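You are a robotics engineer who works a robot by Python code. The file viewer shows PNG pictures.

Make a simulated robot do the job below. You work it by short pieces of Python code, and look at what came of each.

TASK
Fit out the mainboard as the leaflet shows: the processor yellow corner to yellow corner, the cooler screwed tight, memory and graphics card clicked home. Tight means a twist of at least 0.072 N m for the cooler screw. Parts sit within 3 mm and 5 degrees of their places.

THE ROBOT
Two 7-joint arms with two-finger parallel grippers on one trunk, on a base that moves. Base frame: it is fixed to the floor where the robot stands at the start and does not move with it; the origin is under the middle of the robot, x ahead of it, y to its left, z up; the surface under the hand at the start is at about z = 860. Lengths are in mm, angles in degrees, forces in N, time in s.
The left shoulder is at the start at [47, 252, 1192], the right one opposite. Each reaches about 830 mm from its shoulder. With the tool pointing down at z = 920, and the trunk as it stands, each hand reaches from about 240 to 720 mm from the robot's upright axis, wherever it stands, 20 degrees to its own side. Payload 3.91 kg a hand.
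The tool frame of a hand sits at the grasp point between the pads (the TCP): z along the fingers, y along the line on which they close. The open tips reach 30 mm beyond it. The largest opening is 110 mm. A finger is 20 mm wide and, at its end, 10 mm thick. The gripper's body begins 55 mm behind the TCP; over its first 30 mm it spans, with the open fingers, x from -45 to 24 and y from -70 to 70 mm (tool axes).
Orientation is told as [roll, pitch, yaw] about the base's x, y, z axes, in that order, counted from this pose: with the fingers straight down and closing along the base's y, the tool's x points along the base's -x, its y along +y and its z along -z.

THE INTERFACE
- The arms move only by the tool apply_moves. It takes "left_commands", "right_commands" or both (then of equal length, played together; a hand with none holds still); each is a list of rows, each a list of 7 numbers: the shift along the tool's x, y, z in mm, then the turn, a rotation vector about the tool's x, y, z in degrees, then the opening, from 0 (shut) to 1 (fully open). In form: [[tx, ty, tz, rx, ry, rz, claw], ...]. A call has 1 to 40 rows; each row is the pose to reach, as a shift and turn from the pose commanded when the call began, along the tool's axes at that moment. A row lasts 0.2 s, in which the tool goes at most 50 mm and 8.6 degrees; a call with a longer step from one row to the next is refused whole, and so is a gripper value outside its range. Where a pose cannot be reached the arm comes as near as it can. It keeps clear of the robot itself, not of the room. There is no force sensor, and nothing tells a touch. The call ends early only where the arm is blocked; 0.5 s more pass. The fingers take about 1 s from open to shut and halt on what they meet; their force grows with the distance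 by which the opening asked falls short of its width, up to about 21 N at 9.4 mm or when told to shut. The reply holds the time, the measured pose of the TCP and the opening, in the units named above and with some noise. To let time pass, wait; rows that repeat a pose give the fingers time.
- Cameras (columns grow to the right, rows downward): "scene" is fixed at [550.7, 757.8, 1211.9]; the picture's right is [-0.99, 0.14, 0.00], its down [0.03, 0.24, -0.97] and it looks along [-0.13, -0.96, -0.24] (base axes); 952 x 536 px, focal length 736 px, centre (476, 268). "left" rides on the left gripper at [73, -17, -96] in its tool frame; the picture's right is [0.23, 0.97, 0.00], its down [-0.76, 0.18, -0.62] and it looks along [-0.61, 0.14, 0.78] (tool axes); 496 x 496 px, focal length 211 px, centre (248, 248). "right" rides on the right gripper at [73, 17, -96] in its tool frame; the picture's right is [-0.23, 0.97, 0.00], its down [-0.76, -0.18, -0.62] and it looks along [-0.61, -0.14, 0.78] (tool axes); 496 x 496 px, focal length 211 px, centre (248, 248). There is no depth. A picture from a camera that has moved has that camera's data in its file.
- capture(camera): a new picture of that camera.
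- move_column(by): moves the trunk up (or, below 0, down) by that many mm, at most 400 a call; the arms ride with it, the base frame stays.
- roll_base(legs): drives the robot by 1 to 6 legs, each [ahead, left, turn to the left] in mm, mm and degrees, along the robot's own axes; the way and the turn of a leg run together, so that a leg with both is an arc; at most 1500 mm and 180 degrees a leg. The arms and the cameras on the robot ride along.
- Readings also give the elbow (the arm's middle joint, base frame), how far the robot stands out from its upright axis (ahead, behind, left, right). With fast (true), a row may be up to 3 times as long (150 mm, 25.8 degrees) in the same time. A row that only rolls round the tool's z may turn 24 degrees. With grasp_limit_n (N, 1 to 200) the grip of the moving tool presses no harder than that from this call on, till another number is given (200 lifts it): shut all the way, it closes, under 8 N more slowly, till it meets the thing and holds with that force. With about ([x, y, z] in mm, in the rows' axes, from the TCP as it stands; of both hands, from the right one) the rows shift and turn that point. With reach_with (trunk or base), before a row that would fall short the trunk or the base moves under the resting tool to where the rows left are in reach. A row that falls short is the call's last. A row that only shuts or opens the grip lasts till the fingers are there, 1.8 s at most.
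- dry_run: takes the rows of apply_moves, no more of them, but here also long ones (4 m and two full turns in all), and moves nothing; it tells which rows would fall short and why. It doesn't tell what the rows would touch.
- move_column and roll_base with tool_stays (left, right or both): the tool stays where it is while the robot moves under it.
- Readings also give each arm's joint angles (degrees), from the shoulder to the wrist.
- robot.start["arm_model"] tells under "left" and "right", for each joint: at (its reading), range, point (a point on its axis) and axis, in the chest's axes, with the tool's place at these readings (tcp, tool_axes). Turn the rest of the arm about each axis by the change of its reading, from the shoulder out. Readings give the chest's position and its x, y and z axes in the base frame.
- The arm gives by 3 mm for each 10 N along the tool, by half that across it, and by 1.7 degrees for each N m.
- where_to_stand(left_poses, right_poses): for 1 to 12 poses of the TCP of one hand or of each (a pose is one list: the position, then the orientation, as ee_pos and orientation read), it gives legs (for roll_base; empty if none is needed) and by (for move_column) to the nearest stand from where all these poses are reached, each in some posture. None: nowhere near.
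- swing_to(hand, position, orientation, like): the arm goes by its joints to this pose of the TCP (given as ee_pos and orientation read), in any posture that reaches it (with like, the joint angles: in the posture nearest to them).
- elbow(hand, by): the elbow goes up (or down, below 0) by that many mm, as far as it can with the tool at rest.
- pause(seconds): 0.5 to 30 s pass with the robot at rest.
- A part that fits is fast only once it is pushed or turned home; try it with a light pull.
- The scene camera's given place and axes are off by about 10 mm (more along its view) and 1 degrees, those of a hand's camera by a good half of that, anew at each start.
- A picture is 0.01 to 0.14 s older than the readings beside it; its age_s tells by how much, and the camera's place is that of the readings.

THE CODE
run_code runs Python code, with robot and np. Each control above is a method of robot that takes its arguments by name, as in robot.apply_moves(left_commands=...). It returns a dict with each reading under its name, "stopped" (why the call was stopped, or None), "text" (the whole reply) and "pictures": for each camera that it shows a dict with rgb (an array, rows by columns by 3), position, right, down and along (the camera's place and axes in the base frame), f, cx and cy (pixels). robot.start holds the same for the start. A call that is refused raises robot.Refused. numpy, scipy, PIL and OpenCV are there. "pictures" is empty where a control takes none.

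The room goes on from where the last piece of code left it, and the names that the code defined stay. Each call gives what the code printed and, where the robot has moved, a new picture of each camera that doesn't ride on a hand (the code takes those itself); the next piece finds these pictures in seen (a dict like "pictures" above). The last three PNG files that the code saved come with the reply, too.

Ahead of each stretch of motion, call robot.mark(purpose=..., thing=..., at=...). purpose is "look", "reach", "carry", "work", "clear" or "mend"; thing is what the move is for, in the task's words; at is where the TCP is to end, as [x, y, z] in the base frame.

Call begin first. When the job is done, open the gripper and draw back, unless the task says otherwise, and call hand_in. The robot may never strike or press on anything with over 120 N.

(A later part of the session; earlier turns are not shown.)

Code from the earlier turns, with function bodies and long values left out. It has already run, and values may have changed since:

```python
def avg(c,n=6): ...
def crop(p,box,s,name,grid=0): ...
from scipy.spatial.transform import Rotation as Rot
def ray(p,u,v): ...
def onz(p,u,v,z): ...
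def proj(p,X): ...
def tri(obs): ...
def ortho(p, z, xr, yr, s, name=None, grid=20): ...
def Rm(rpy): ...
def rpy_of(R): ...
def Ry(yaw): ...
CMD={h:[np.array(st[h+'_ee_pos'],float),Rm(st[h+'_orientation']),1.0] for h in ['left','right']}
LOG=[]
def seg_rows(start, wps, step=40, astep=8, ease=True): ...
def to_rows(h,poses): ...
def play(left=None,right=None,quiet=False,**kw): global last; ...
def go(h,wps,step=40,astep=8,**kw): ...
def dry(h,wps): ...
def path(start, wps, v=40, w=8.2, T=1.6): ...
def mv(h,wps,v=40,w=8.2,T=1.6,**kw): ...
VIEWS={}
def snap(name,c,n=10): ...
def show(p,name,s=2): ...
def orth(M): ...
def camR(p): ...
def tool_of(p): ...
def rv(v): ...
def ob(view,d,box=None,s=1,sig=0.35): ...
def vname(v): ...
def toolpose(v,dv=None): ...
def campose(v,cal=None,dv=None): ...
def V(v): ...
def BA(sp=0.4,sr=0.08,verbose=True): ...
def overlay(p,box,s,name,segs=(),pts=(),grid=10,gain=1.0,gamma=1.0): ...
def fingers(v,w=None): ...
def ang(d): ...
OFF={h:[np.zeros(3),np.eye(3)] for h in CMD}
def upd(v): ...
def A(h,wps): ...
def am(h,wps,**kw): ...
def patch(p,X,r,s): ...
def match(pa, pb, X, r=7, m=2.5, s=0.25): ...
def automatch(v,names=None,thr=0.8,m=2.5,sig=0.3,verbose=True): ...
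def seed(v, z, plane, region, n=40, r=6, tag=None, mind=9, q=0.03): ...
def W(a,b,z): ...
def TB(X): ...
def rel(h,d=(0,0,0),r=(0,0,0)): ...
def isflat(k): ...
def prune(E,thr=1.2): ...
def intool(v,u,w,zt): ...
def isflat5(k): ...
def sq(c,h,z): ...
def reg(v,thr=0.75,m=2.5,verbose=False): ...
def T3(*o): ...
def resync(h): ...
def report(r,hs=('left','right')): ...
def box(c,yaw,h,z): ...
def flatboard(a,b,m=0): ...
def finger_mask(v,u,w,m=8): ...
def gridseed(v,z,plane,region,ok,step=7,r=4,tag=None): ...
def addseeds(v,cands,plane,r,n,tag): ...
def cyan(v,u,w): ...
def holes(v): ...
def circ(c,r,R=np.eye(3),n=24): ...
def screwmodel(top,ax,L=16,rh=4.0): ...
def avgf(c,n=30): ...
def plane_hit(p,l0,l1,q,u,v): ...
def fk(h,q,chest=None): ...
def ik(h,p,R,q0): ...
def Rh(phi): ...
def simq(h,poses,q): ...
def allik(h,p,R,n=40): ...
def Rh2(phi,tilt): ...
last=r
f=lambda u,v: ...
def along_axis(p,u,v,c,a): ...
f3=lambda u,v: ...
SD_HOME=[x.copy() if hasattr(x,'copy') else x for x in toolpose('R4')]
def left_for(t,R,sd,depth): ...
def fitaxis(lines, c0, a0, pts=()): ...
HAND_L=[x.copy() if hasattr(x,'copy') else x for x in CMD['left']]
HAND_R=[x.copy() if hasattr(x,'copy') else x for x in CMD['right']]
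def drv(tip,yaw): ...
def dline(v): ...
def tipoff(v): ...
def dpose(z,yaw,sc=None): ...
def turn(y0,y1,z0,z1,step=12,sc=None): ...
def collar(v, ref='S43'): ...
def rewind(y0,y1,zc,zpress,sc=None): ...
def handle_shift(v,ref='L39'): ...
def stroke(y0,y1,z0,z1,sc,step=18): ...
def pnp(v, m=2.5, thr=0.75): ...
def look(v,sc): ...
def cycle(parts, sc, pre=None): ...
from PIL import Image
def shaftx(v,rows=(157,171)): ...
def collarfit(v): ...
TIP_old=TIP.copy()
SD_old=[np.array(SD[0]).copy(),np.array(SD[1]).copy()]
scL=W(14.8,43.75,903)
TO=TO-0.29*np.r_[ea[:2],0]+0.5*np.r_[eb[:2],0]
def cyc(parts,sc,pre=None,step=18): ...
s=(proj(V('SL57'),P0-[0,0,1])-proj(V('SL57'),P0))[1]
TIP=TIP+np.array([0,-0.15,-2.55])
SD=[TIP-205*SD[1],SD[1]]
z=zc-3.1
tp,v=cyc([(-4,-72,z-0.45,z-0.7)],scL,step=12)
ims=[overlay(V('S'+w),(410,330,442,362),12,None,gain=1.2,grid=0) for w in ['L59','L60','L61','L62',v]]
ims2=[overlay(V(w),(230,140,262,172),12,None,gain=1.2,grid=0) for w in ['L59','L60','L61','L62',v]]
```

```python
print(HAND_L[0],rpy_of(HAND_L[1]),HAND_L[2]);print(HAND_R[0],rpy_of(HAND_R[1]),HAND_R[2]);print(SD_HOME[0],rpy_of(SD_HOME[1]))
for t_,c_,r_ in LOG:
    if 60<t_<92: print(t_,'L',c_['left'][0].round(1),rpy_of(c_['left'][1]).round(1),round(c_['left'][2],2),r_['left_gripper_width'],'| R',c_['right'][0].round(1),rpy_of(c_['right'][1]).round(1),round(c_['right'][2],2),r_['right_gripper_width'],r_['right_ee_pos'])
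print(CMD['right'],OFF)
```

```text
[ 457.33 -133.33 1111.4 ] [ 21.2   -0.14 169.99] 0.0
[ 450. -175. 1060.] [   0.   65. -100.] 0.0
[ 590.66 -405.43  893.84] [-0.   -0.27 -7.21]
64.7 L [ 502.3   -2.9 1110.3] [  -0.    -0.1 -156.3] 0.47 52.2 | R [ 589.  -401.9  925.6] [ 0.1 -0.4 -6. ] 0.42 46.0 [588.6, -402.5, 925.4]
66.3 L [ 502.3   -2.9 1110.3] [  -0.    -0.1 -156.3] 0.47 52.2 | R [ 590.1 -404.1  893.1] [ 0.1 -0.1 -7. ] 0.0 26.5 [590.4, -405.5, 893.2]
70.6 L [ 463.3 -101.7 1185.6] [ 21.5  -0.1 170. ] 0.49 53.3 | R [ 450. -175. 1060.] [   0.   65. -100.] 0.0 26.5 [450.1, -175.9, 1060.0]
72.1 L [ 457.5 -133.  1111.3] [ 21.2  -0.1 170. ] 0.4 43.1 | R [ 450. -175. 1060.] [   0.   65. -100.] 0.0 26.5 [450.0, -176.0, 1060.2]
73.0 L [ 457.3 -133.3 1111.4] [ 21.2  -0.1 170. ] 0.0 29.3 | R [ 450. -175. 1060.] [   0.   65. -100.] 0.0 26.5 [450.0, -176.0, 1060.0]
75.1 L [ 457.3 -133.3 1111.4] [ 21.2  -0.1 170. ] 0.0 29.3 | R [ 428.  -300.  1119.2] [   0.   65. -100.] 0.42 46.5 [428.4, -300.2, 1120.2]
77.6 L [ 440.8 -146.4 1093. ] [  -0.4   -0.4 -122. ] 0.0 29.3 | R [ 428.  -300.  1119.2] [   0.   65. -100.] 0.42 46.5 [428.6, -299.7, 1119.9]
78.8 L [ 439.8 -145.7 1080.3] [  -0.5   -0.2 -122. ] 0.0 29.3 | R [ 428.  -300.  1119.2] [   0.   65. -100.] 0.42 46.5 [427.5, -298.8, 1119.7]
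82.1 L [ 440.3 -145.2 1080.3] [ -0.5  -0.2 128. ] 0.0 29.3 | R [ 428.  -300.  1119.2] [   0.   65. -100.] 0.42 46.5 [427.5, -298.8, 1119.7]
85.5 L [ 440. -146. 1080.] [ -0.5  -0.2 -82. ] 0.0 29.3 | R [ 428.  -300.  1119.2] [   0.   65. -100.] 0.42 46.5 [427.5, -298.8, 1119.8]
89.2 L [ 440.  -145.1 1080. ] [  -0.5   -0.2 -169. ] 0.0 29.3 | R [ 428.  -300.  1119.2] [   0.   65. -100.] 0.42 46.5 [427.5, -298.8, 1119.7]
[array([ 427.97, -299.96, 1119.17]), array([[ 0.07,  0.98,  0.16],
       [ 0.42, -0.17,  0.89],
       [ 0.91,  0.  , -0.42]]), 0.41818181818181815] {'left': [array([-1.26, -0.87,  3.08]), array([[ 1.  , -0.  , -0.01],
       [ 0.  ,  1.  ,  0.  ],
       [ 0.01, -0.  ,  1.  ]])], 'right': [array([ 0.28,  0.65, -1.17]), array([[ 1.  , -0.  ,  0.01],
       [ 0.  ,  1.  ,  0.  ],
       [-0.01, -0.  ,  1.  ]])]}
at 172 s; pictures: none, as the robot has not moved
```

```python
pL,RL=HAND_L[0],HAND_L[1]; pR,RR=HAND_R[0],HAND_R[1]
tip_h=pL+RL@TIP_old; ax_h=RL@SD_old[1]
print('driver in right tool: tip',RR.T@(tip_h-pR),'axis',RR.T@ax_h)
Ral=Rot.align_vectors([SD_old[1]],[SD[1]])[0].as_matrix()
RLn=RL@Ral; pLn=tip_h-RLn@TIP
print(pLn,rpy_of(RLn),TB(tip_h))
rows=[dpose(z,y,scL) for z,y in [(901,-71),(907,-70),(922,-62),(940,-46)]]
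yE=170; R_up=drv([0,0,0],yE)[1]; tilt=Rot.from_matrix(RLn@R_up.T).as_rotvec()
tip0=np.r_[scL[:2],940]-TO; n=12
for i in range(1,n+1):
    u=i/n; s_=u*u*(3-2*u); f=1-(1-u)**1.35
    y=-46+(yE+46)*f; R=Rot.from_rotvec(tilt*s_).as_matrix()@drv([0,0,0],y)[1]
    tip=tip0+(tip_h-tip0)*s_+[0,0,16*np.sin(np.pi*u**0.6)]
    rows.append((tip-R@TIP,R,0.0))
seq=[CMD['left']]+rows
print([round(np.degrees(Rot.from_matrix(a[1].T@b[1]).magnitude())) for a,b in zip(seq,seq[1:])])
print([TB(p+R@TIP).round(0).tolist() for p,R,g in rows])
print(simq('left',rows,last['left_joint angles']).round(0))
rp=path(CMD['right'],[(pR,RR,0.42,24)],T=2.5);print(len(rp))
```

```text
driver in right tool: tip [-115.88    0.6    26.54] axis [-1.    0.    0.06]
[ 457.19 -134.23 1109.  ] [ 21.69   0.15 170.11] [  9.84 -93.57 943.76]
[1, 1, 8, 16, 24, 23, 22, 22, 21, 20, 19, 17, 16, 14, 12, 8]
[[15.0, 44.0, 901.0], [15.0, 44.0, 907.0], [15.0, 44.0, 922.0], [15.0, 44.0, 940.0], [15.0, 41.0, 951.0], [14.0, 34.0, 955.0], [14.0, 23.0, 956.0], [13.0, 8.0, 957.0], [13.0, -8.0, 957.0], [12.0, -25.0, 956.0], [12.0, -42.0, 955.0], [11.0, -58.0, 953.0], [11.0, -72.0, 951.0], [10.0, -83.0, 949.0], [10.0, -91.0, 946.0], [10.0, -94.0, 944.0]]
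[[ 120.   21.  -88.   96.  -81.   94. -161.    0.]
 [ 120.   21.  -88.   96.  -80.   94. -160.    0.]
 [ 122.   21.  -88.   95.  -79.   95. -152.    0.]
 [ 124.   20.  -88.   94.  -77.   96. -137.    0.]
 [ 126.   20.  -89.   93.  -75.   95. -113.    0.]
 [ 128.   20.  -90.   93.  -73.   93.  -90.    0.]
 [ 129.   21.  -92.   94.  -71.   90.  -68.    0.]
 [ 131.   21.  -93.   95.  -70.   87.  -46.    0.]
 [ 132.   21.  -95.   96.  -69.   83.  -25.    0.]
 [ 133.   21.  -96.   97.  -68.   79.   -5.    0.]
 [ 133.   21.  -98.   99.  -67.   74.   14.    0.]
 [ 134.   21. -100.  100.  -66.   70.   31.    0.]
 [ 135.   21. -101.  101.  -65.   66.   47.    0.]
 [ 136.   21. -103.  102.  -64.   62.   61.    0.]
 [ 137.   21. -105.  102.  -63.   60.   73.    0.]
 [ 137.   21. -106.  103.  -63.   58.   80.    0.]]
9
at 172 s; pictures: none, as the robot has not moved
```

```python
robot.mark(purpose='carry',thing='screwdriver back to the right hand',at=pLn.tolist())
r=play(left=rows,right=[tuple(CMD['right'])]*12+rp,fast=True)
snap('R13','right',8);snap('S64','scene',8);snap('L64','left',8);pnp('L64')
t,R=toolpose('L64');tp=t+R@TIP;ax=R@SD[1];tr,Rr=toolpose('R13')
print('tip in right',Rr.T@(tp-tr),Rr.T@ax, 'at x=0',Rr.T@(tp-ax*116-tr))
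overlay(V('R13'),(0,0,496,496),2,'a.png',segs=[[tp,tp-ax*205]]+fingers('R13'),grid=0)
```

```text
left meas [457.1, -134.4, 1108.7] [21.5, 0.2, 170.2] w 29.3 | meas-cmd [-0.09 -0.17 -0.3 ] | q [138.5, 20.3, -107.0, 103.0, -62.2, 57.2, 80.0]
right meas [450.6, -177.1, 1060.7] [0.0, 64.8, -99.9] w 46.5 | meas-cmd [ 0.6 -2.1  0.7] | q [78.3, 43.6, -57.1, 109.7, 114.0, -55.3, 133.5]
t 176.2 stopped: None
  ! left joints allow a turn about the tool's z of: [260.0, -140.0]
  ! right joints allow a turn about the tool's z of: [70.0, -310.0]
tip in right [-116.45   -1.15   26.84] [-1.    0.    0.06] at x=0 [-0.65 -1.61 19.99]
at 176 s; pictures: scene, a.png
```

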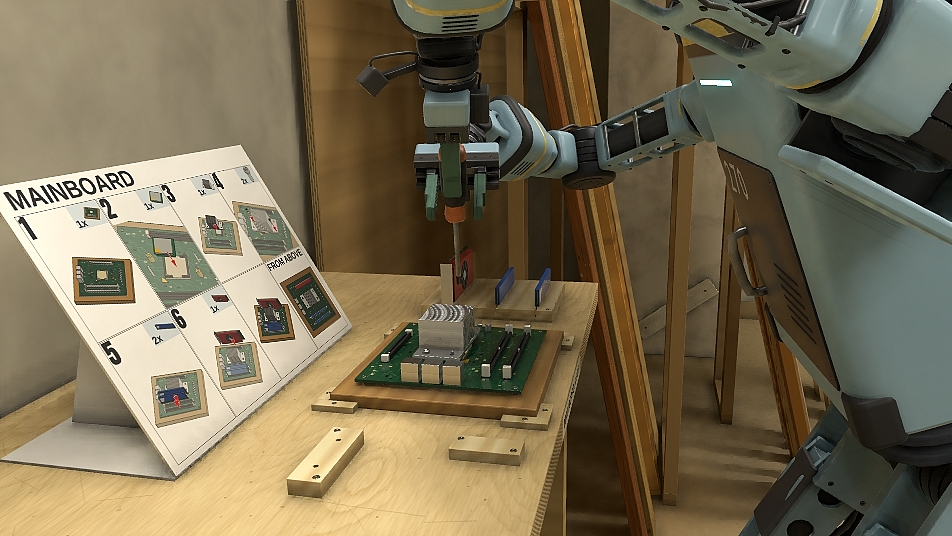

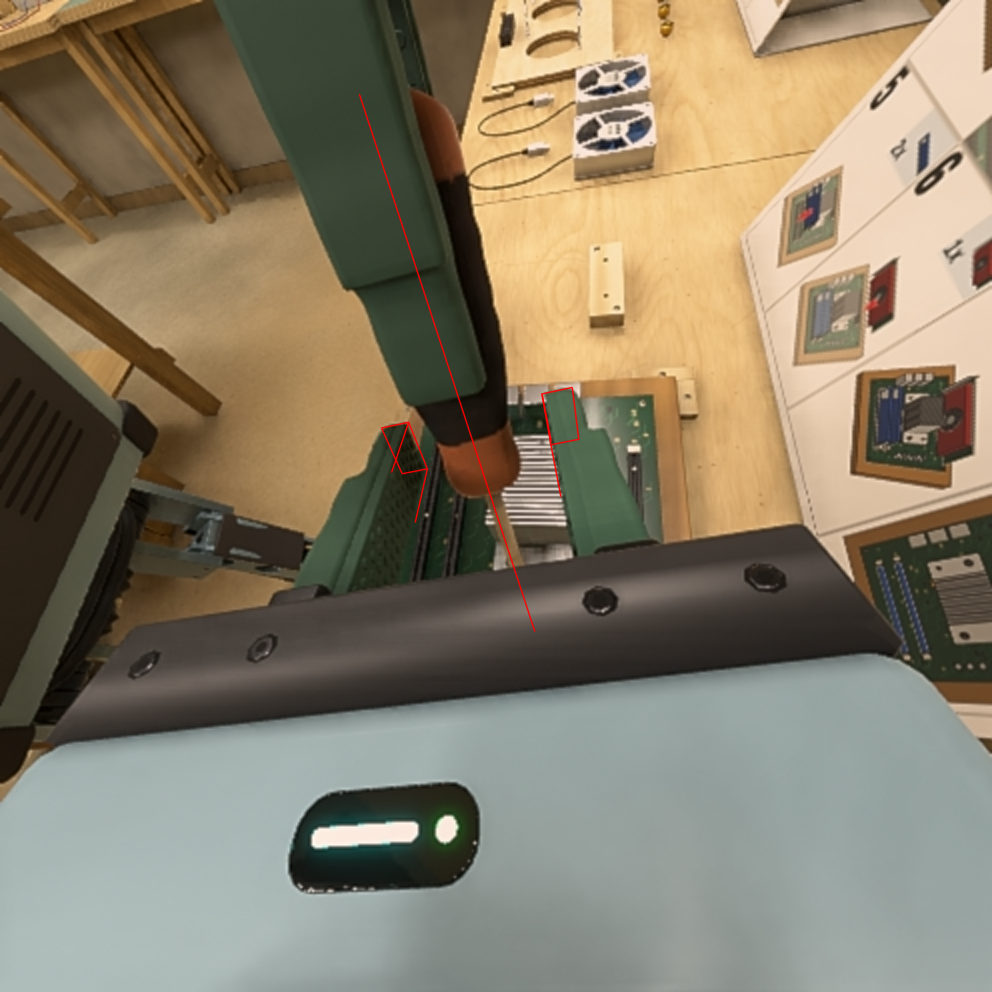

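```python
robot.mark(purpose='reach',thing='screwdriver, taken over by the right hand',at=pR.tolist())
p=CMD['right'][0]+RR@np.array([0,-1.0,0])
r=play(right=[(p,RR,0.3),(p,RR,0.0)])
# plan the way back
home=np.array([590.1,-404.1,893.3]);Rhome=Rm([0.1,-0.1,-7.0])
lp=path(CMD['left'],[(rel('left',(0,0,-80))[0],None,None,30)],T=1.2)
rpath=path(CMD['right'],[(home+[-15,10,140],Rhome,0.0),(home+[0,0,35],Rhome,0.0,30)],T=2)
tipR=np.array([-116.5,0,26.8])
print(len(rpath));print([TB(p+R@tipR).round(0).tolist() for p,R,g in rpath]);print([p.round(0).tolist() for p,R,g in rpath])
```

```text
right meas [450.0, -175.5, 1060.7] [0.0, 64.8, -99.9] w 26.4 | meas-cmd [ 0.98 -0.67  0.7 ] | q [78.3, 43.7, -57.2, 110.1, 113.8, -55.1, 133.7]
t 177.2 stopped: None
  ! right joints allow a turn about the tool's z of: [70.0, -310.0]
19
[[16.0, -99.0, 943.0], [35.0, -110.0, 943.0], [62.0, -125.0, 945.0], [89.0, -139.0, 947.0], [115.0, -151.0, 951.0], [142.0, -161.0, 955.0], [167.0, -170.0, 960.0], [191.0, -177.0, 966.0], [214.0, -184.0, 972.0], [236.0, -188.0, 979.0], [257.0, -192.0, 985.0], [275.0, -195.0, 992.0], [292.0, -197.0, 998.0], [307.0, -198.0, 1000.0], [316.0, -199.0, 987.0], [321.0, -201.0, 960.0], [326.0, -202.0, 931.0], [330.0, -202.0, 910.0], [331.0, -203.0, 902.0]]
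[[452.0, -179.0, 1059.0], [458.0, -191.0, 1058.0], [468.0, -207.0, 1056.0], [477.0, -224.0, 1054.0], [487.0, -240.0, 1052.0], [496.0, -256.0, 1050.0], [505.0, -273.0, 1048.0], [515.0, -289.0, 1046.0], [524.0, -306.0, 1044.0], [534.0, -322.0, 1042.0], [543.0, -338.0, 1040.0], [552.0, -355.0, 1038.0], [562.0, -371.0, 1036.0], [571.0, -386.0, 1031.0], [577.0, -395.0, 1014.0], [582.0, -399.0, 987.0], [586.0, -401.0, 957.0], [589.0, -403.0, 936.0], [590.0, -404.0, 928.0]]
at 177 s; pictures: scene
```

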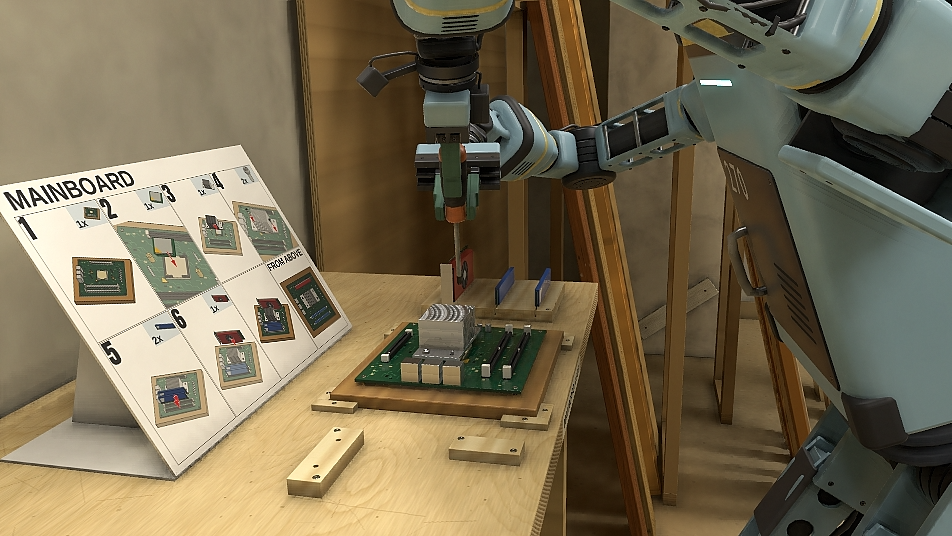

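```python
p0,R0,_=CMD['left']
up=rel('left',(0,0,-80))[0]
lrows=[(p0,R0,0.42)]+path([p0,R0,0.42],[(up,None,None,30),((450,150,1150),Ry(200)@rv([0,0,0]),None,38)],T=1.6)
k=5
print(len(lrows),[round(float(np.linalg.norm(p-p0))) for p,R,g in lrows[:7]])
robot.mark(purpose='carry',thing='screwdriver back to its place',at=(home+[0,0,35]).tolist())
r=play(left=lrows,right=[tuple(CMD['right'])]*k+rpath)
snap('R14','right',8);snap('S65','scene',8)
tr,Rr=toolpose('R14')
overlay(V('R14'),(0,0,496,496),2,'a.png',segs=fingers('R14'),grid=0)
```

```text
12 [0, 10, 36, 65, 87, 110, 140]
left meas [449.0, 149.0, 1150.4] [0.0, 0.3, -160.1] w 46.0 | meas-cmd [-1.  -1.   0.4] | q [153.7, 57.9, -110.6, 125.7, -63.0, 91.1, 98.8]
right meas [589.5, -404.9, 927.6] [-0.1, 0.0, -7.0] w 26.4 | meas-cmd [-0.6 -0.8 -0.7] | q [98.8, 24.9, -78.9, 54.7, 77.6, -88.6, 20.9]
t 182.7 stopped: None
  ! left joints allow a turn about the tool's z of: [280.0, -80.0]
  ! right joints allow a turn about the tool's z of: [150.0, -190.0]
at 183 s; pictures: scene, a.png
```

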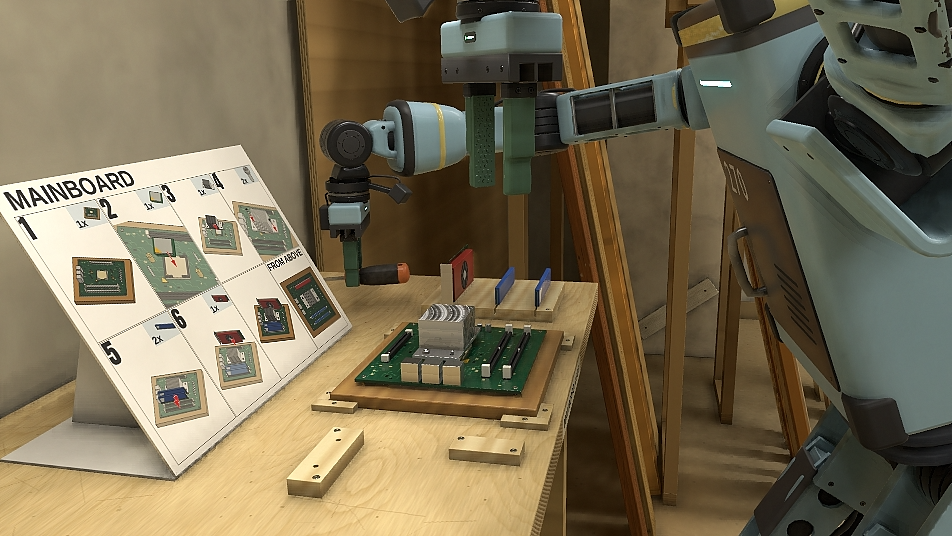

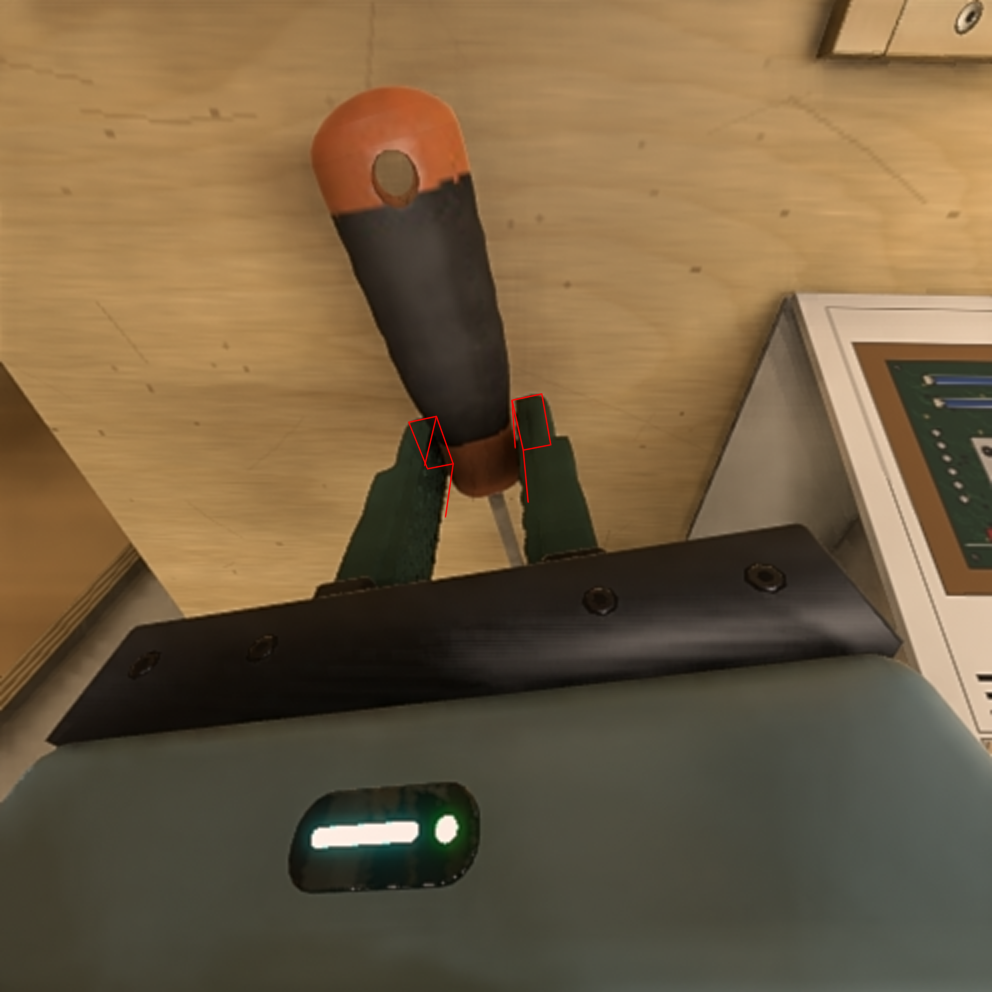

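```python
print([(k,VIEWS[k]['t']) for k in VIEWS if k.startswith('R')])
ims=[overlay(VIEWS[w],(130,20,330,320),3,None,grid=20) for w in ['R11','R12','R14']]
Image.fromarray(np.hstack(ims)).save('a.png')
ims=[overlay(VIEWS[w],(0,0,496,330),1,None,grid=0) for w in ['R0','R1','R2','R8','R9','R10']]
Image.fromarray(np.vstack([np.hstack(ims[:3]),np.hstack(ims[3:])])).save('b.png')
ims=[overlay(VIEWS[w],(0,0,496,330),1,None,grid=0) for w in ['L41','L46','L48','L58','L60','L62']]
Image.fromarray(np.vstack([np.hstack(ims[:3]),np.hstack(ims[3:])])).save('c.png')
```

```text
[('R0', 0.0), ('R1', 20.8), ('R2', 62.8), ('R3', 64.7), ('R4', 66.3), ('R5', 70.6), ('R6', 72.1), ('R7', 73.0), ('R8', 75.1), ('R9', 77.6), ('R10', 78.8), ('R11', 82.1), ('R12', 85.5), ('R13', 176.2), ('R14', 182.7)]
at 183 s; pictures: a.png, b.png, c.png
```

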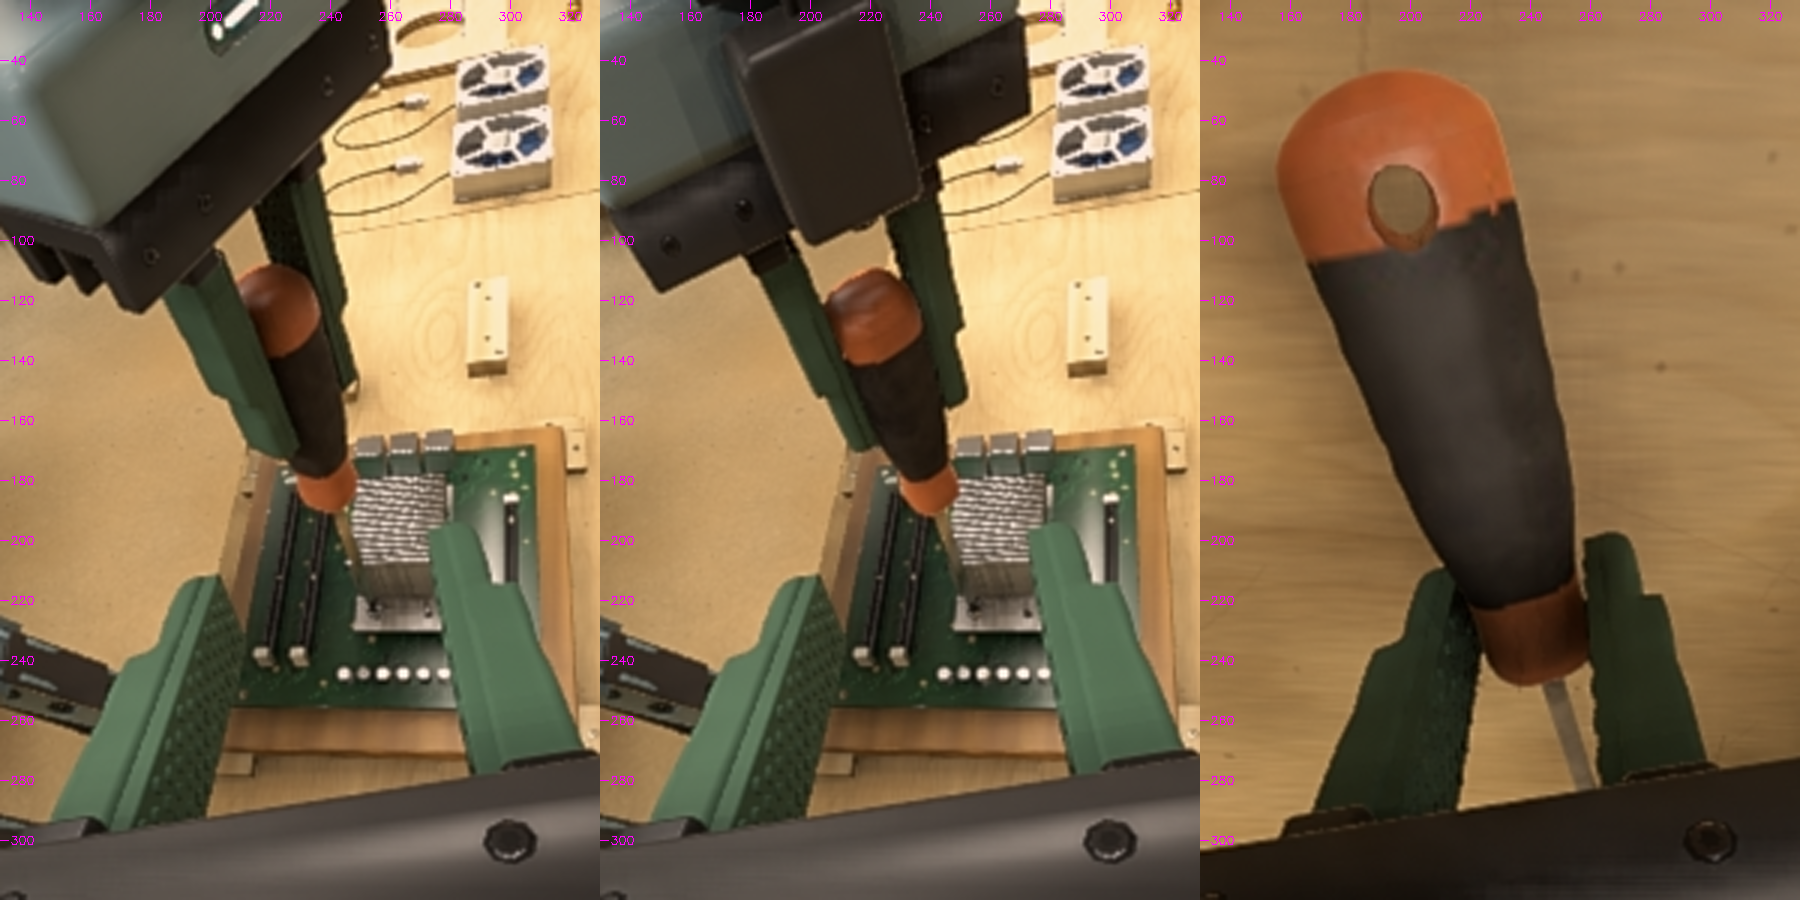

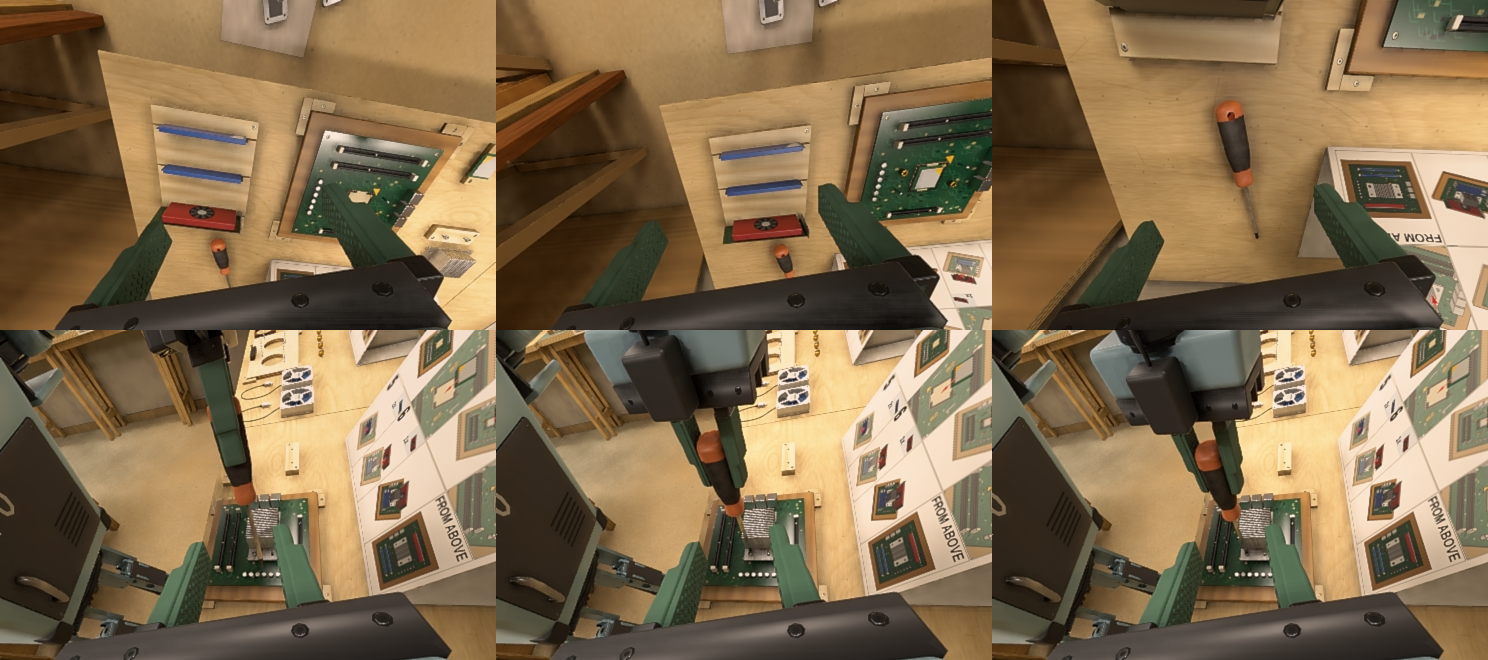

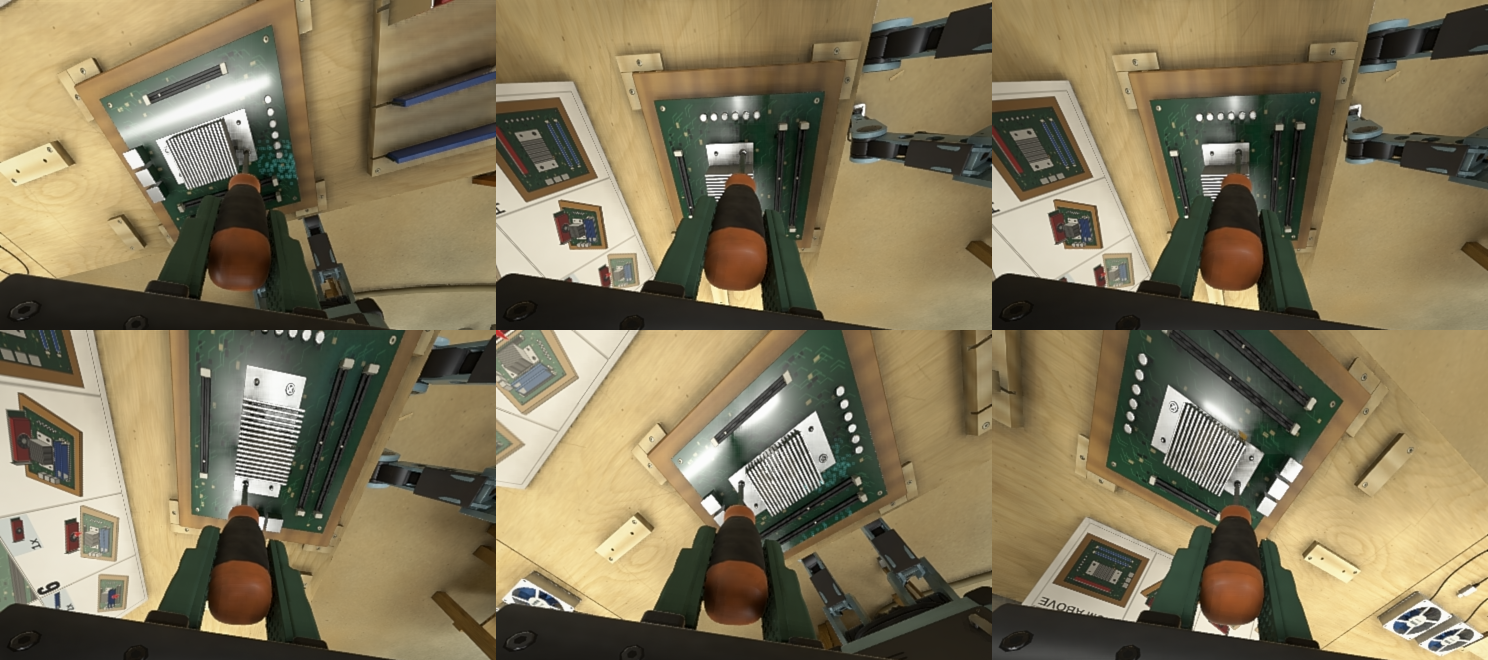

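```python
ims=[overlay(VIEWS[w],(130,20,330,320),3,None,grid=20) for w in ['R4','R5','R14']]
Image.fromarray(np.hstack(ims)).save('a.png')
a=overlay(V('R0'),(140,95,270,245),7,None,gain=1.3,gamma=0.8);b=overlay(V('R1'),(200,110,330,260),7,None,gain=1.3,gamma=0.8)
Image.fromarray(np.hstack([a,b])).save('b.png')
a=overlay(V('L41'),(366,0,496,180),6,None,gain=1.3,gamma=0.8);b=overlay(V('L49'),(70,170,200,290),9,None,gain=1.3,gamma=0.8)
Image.fromarray(np.hstack([a,b])).save('c.png')
```

```text
at 183 s; pictures: a.png, b.png, c.png
```

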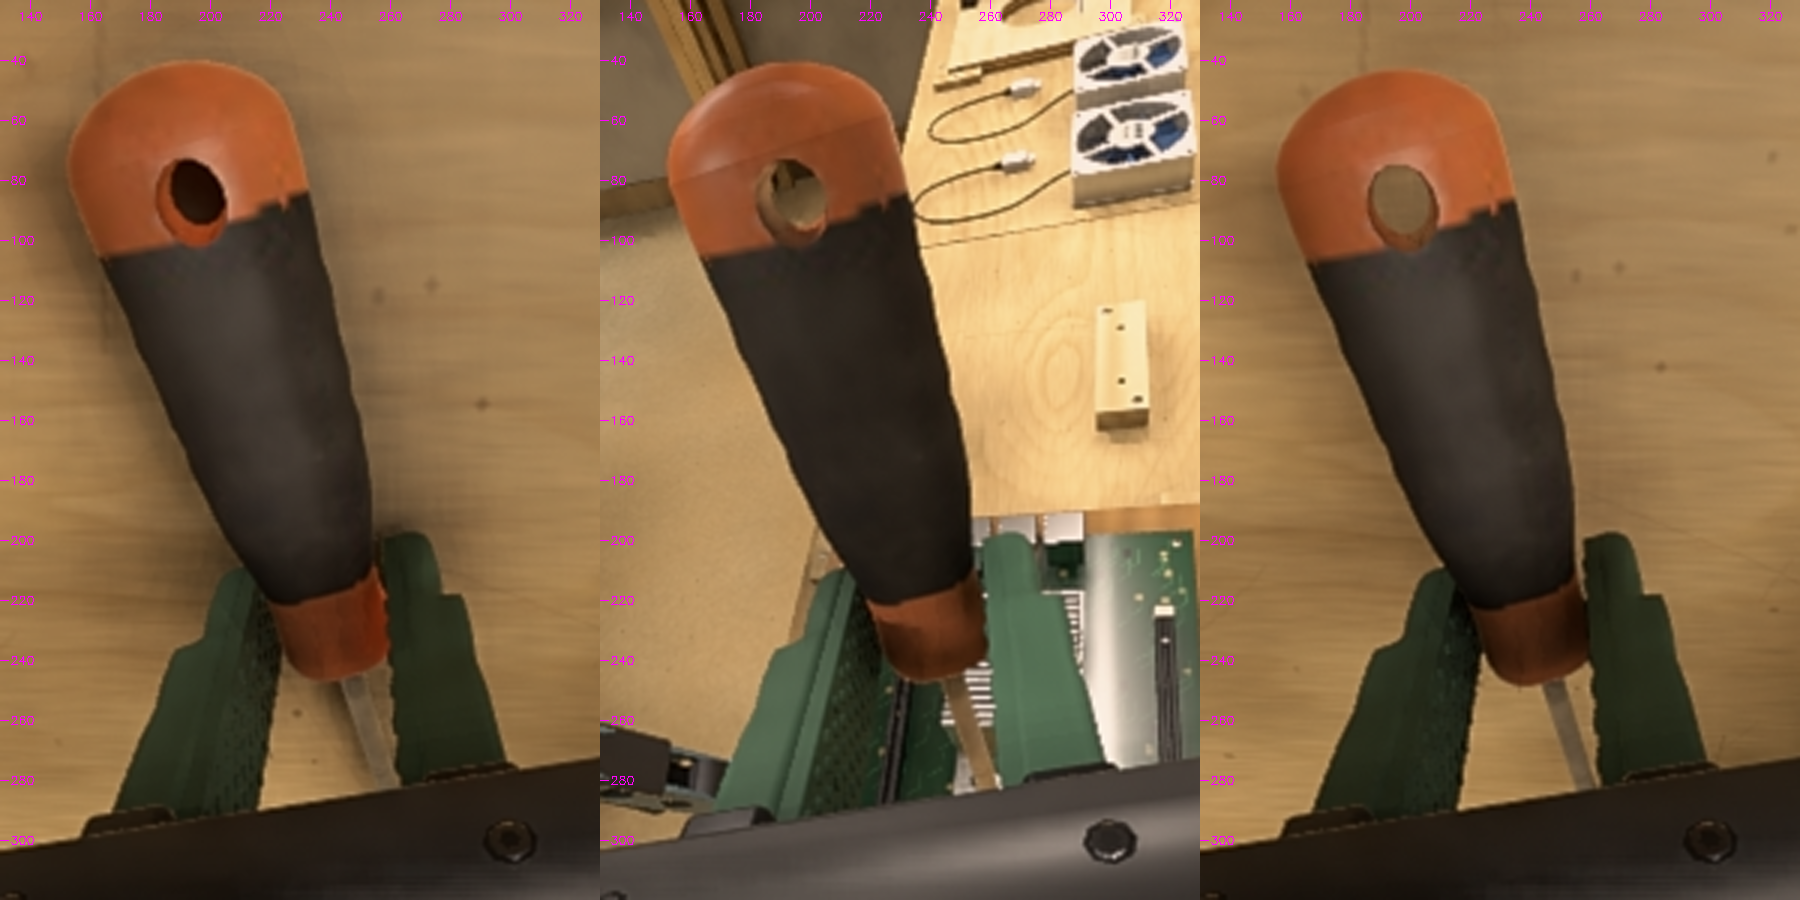

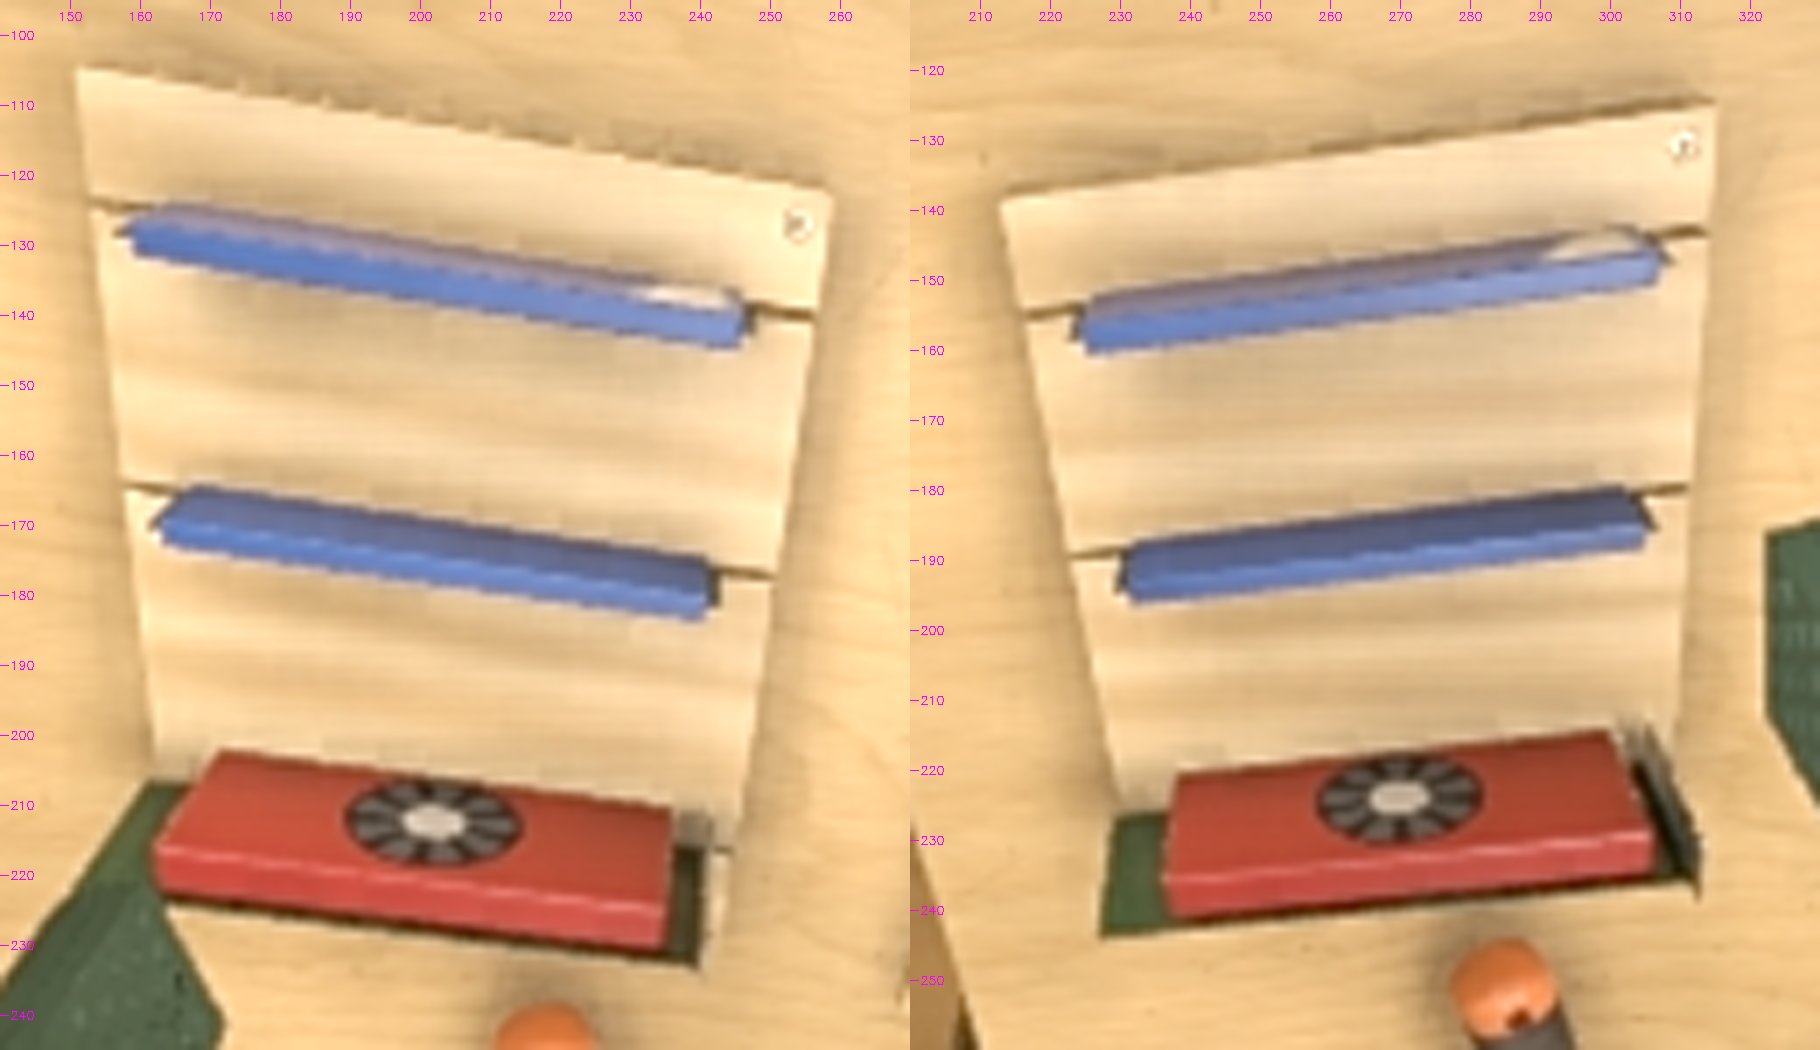

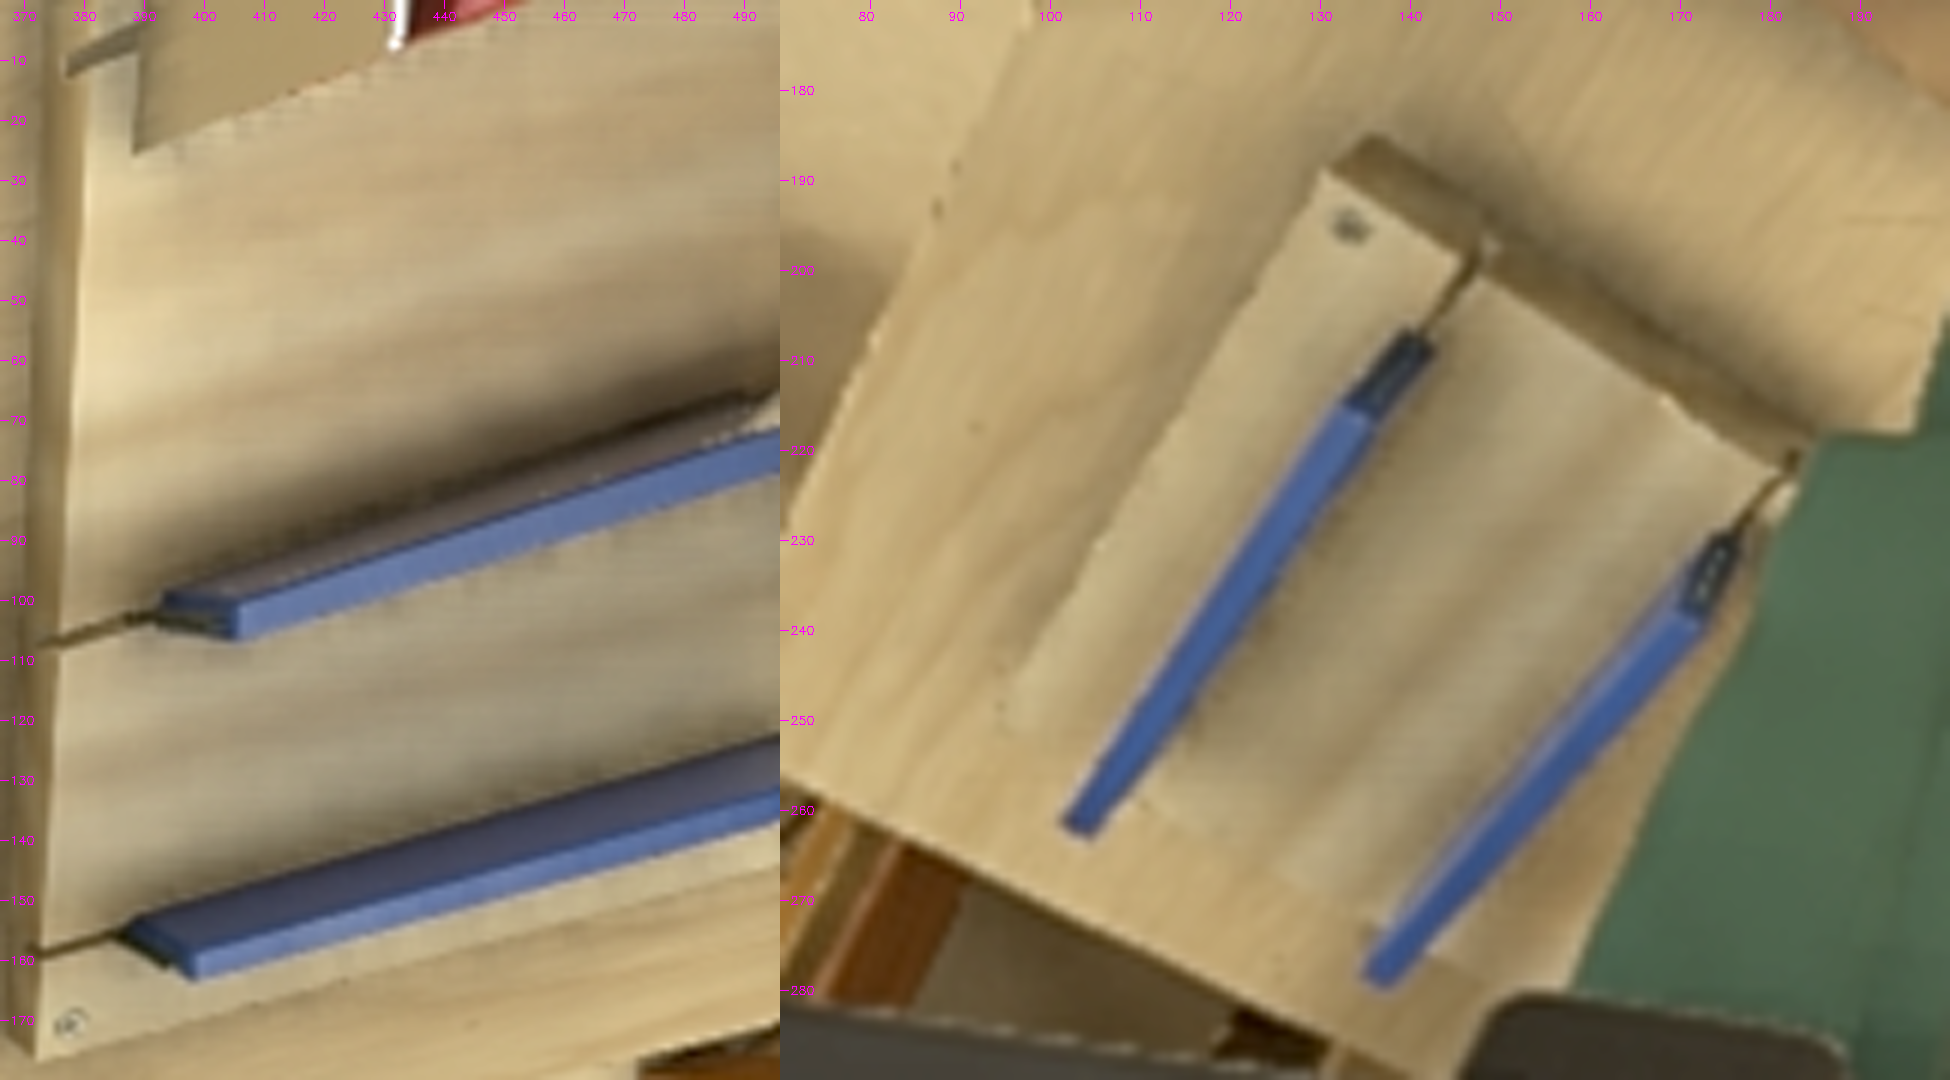

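```python
def T3(*obs):
    o=[(V(v),u,w) for v,u,w in obs]
    A_=np.zeros((3,3));b_=np.zeros(3)
    for p,u,w in o:
        c,d=ray(p,u,w);d=d/np.linalg.norm(d);M=np.eye(3)-np.outer(d,d);A_+=M;b_+=M@c
    X=np.linalg.solve(A_,b_);return X,[np.round(proj(p,X)-[u,w],1).tolist() for p,u,w in o]
pts={'M1-':[('R0',158.7,129.0),('R1',225.1,158.1),('L49',102.9,262.4)],
'M1+':[('R0',246.1,142.1),('R1',307,148),('L49',134.1,215.5),('L41',398.7,161.4)],
'M2-':[('R0',163.1,170.7),('R1',231.2,194.3),('L49',136.1,279.2)],
'M2+':[('R0',240.9,181.7),('R1',304.9,186.2),('L49',171.1,238.7),('L41',405.7,103.7)],
'Cr-a':[('R0',140+155/7,95+843/7),('R1',200+253/7,110+878/7)],
'Cr-b':[('R0',140+158/7,95+892/7),('R1',200+256/7,110+917/7)],
'Cr+a':[('R0',140+666/7,95+908/7),('R1',200+741/7,110+830/7)],
'Cr+b':[('R0',140+663/7,95+950/7),('R1',200+742/7,110+872/7)]}
RK={}
for k,o in pts.items():
    X,e=T3(*o);RK[k]=X;print(k,TB(X),e)
overlay(V('S65'),(425,235,575,335),10,'a.png',pts=list(RK.values()),gain=1.2)
```

```text
M1- [ -76.53 -344.65  903.2 ] [[0.1, -0.2], [-0.0, 0.2], [-0.1, -0.1]]
M1+ [ -77.06 -219.23  903.46] [[-0.5, 0.2], [0.1, -0.1], [-0.3, 0.2], [-0.8, 0.2]]
M2- [ -16.72 -344.78  903.4 ] [[-0.2, 0.0], [0.1, 0.2], [-0.1, -0.2]]
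M2+ [ -16.65 -219.31  903.04] [[-0.3, 0.0], [0.1, 0.1], [-0.1, 0.0], [-0.6, 0.3]]
Cr-a [  52.47 -345.77  927.13] [[-0.1, 0.2], [0.0, -0.2]]
Cr-b [  68.36 -347.57  923.63] [[0.0, -0.1], [-0.0, 0.1]]
Cr+a [  51.51 -219.8   928.79] [[0.0, -0.0], [-0.0, 0.0]]
Cr+b [  63.21 -219.28  930.56] [[-0.0, 0.0], [0.0, -0.1]]
at 183 s; pictures: a.png
```

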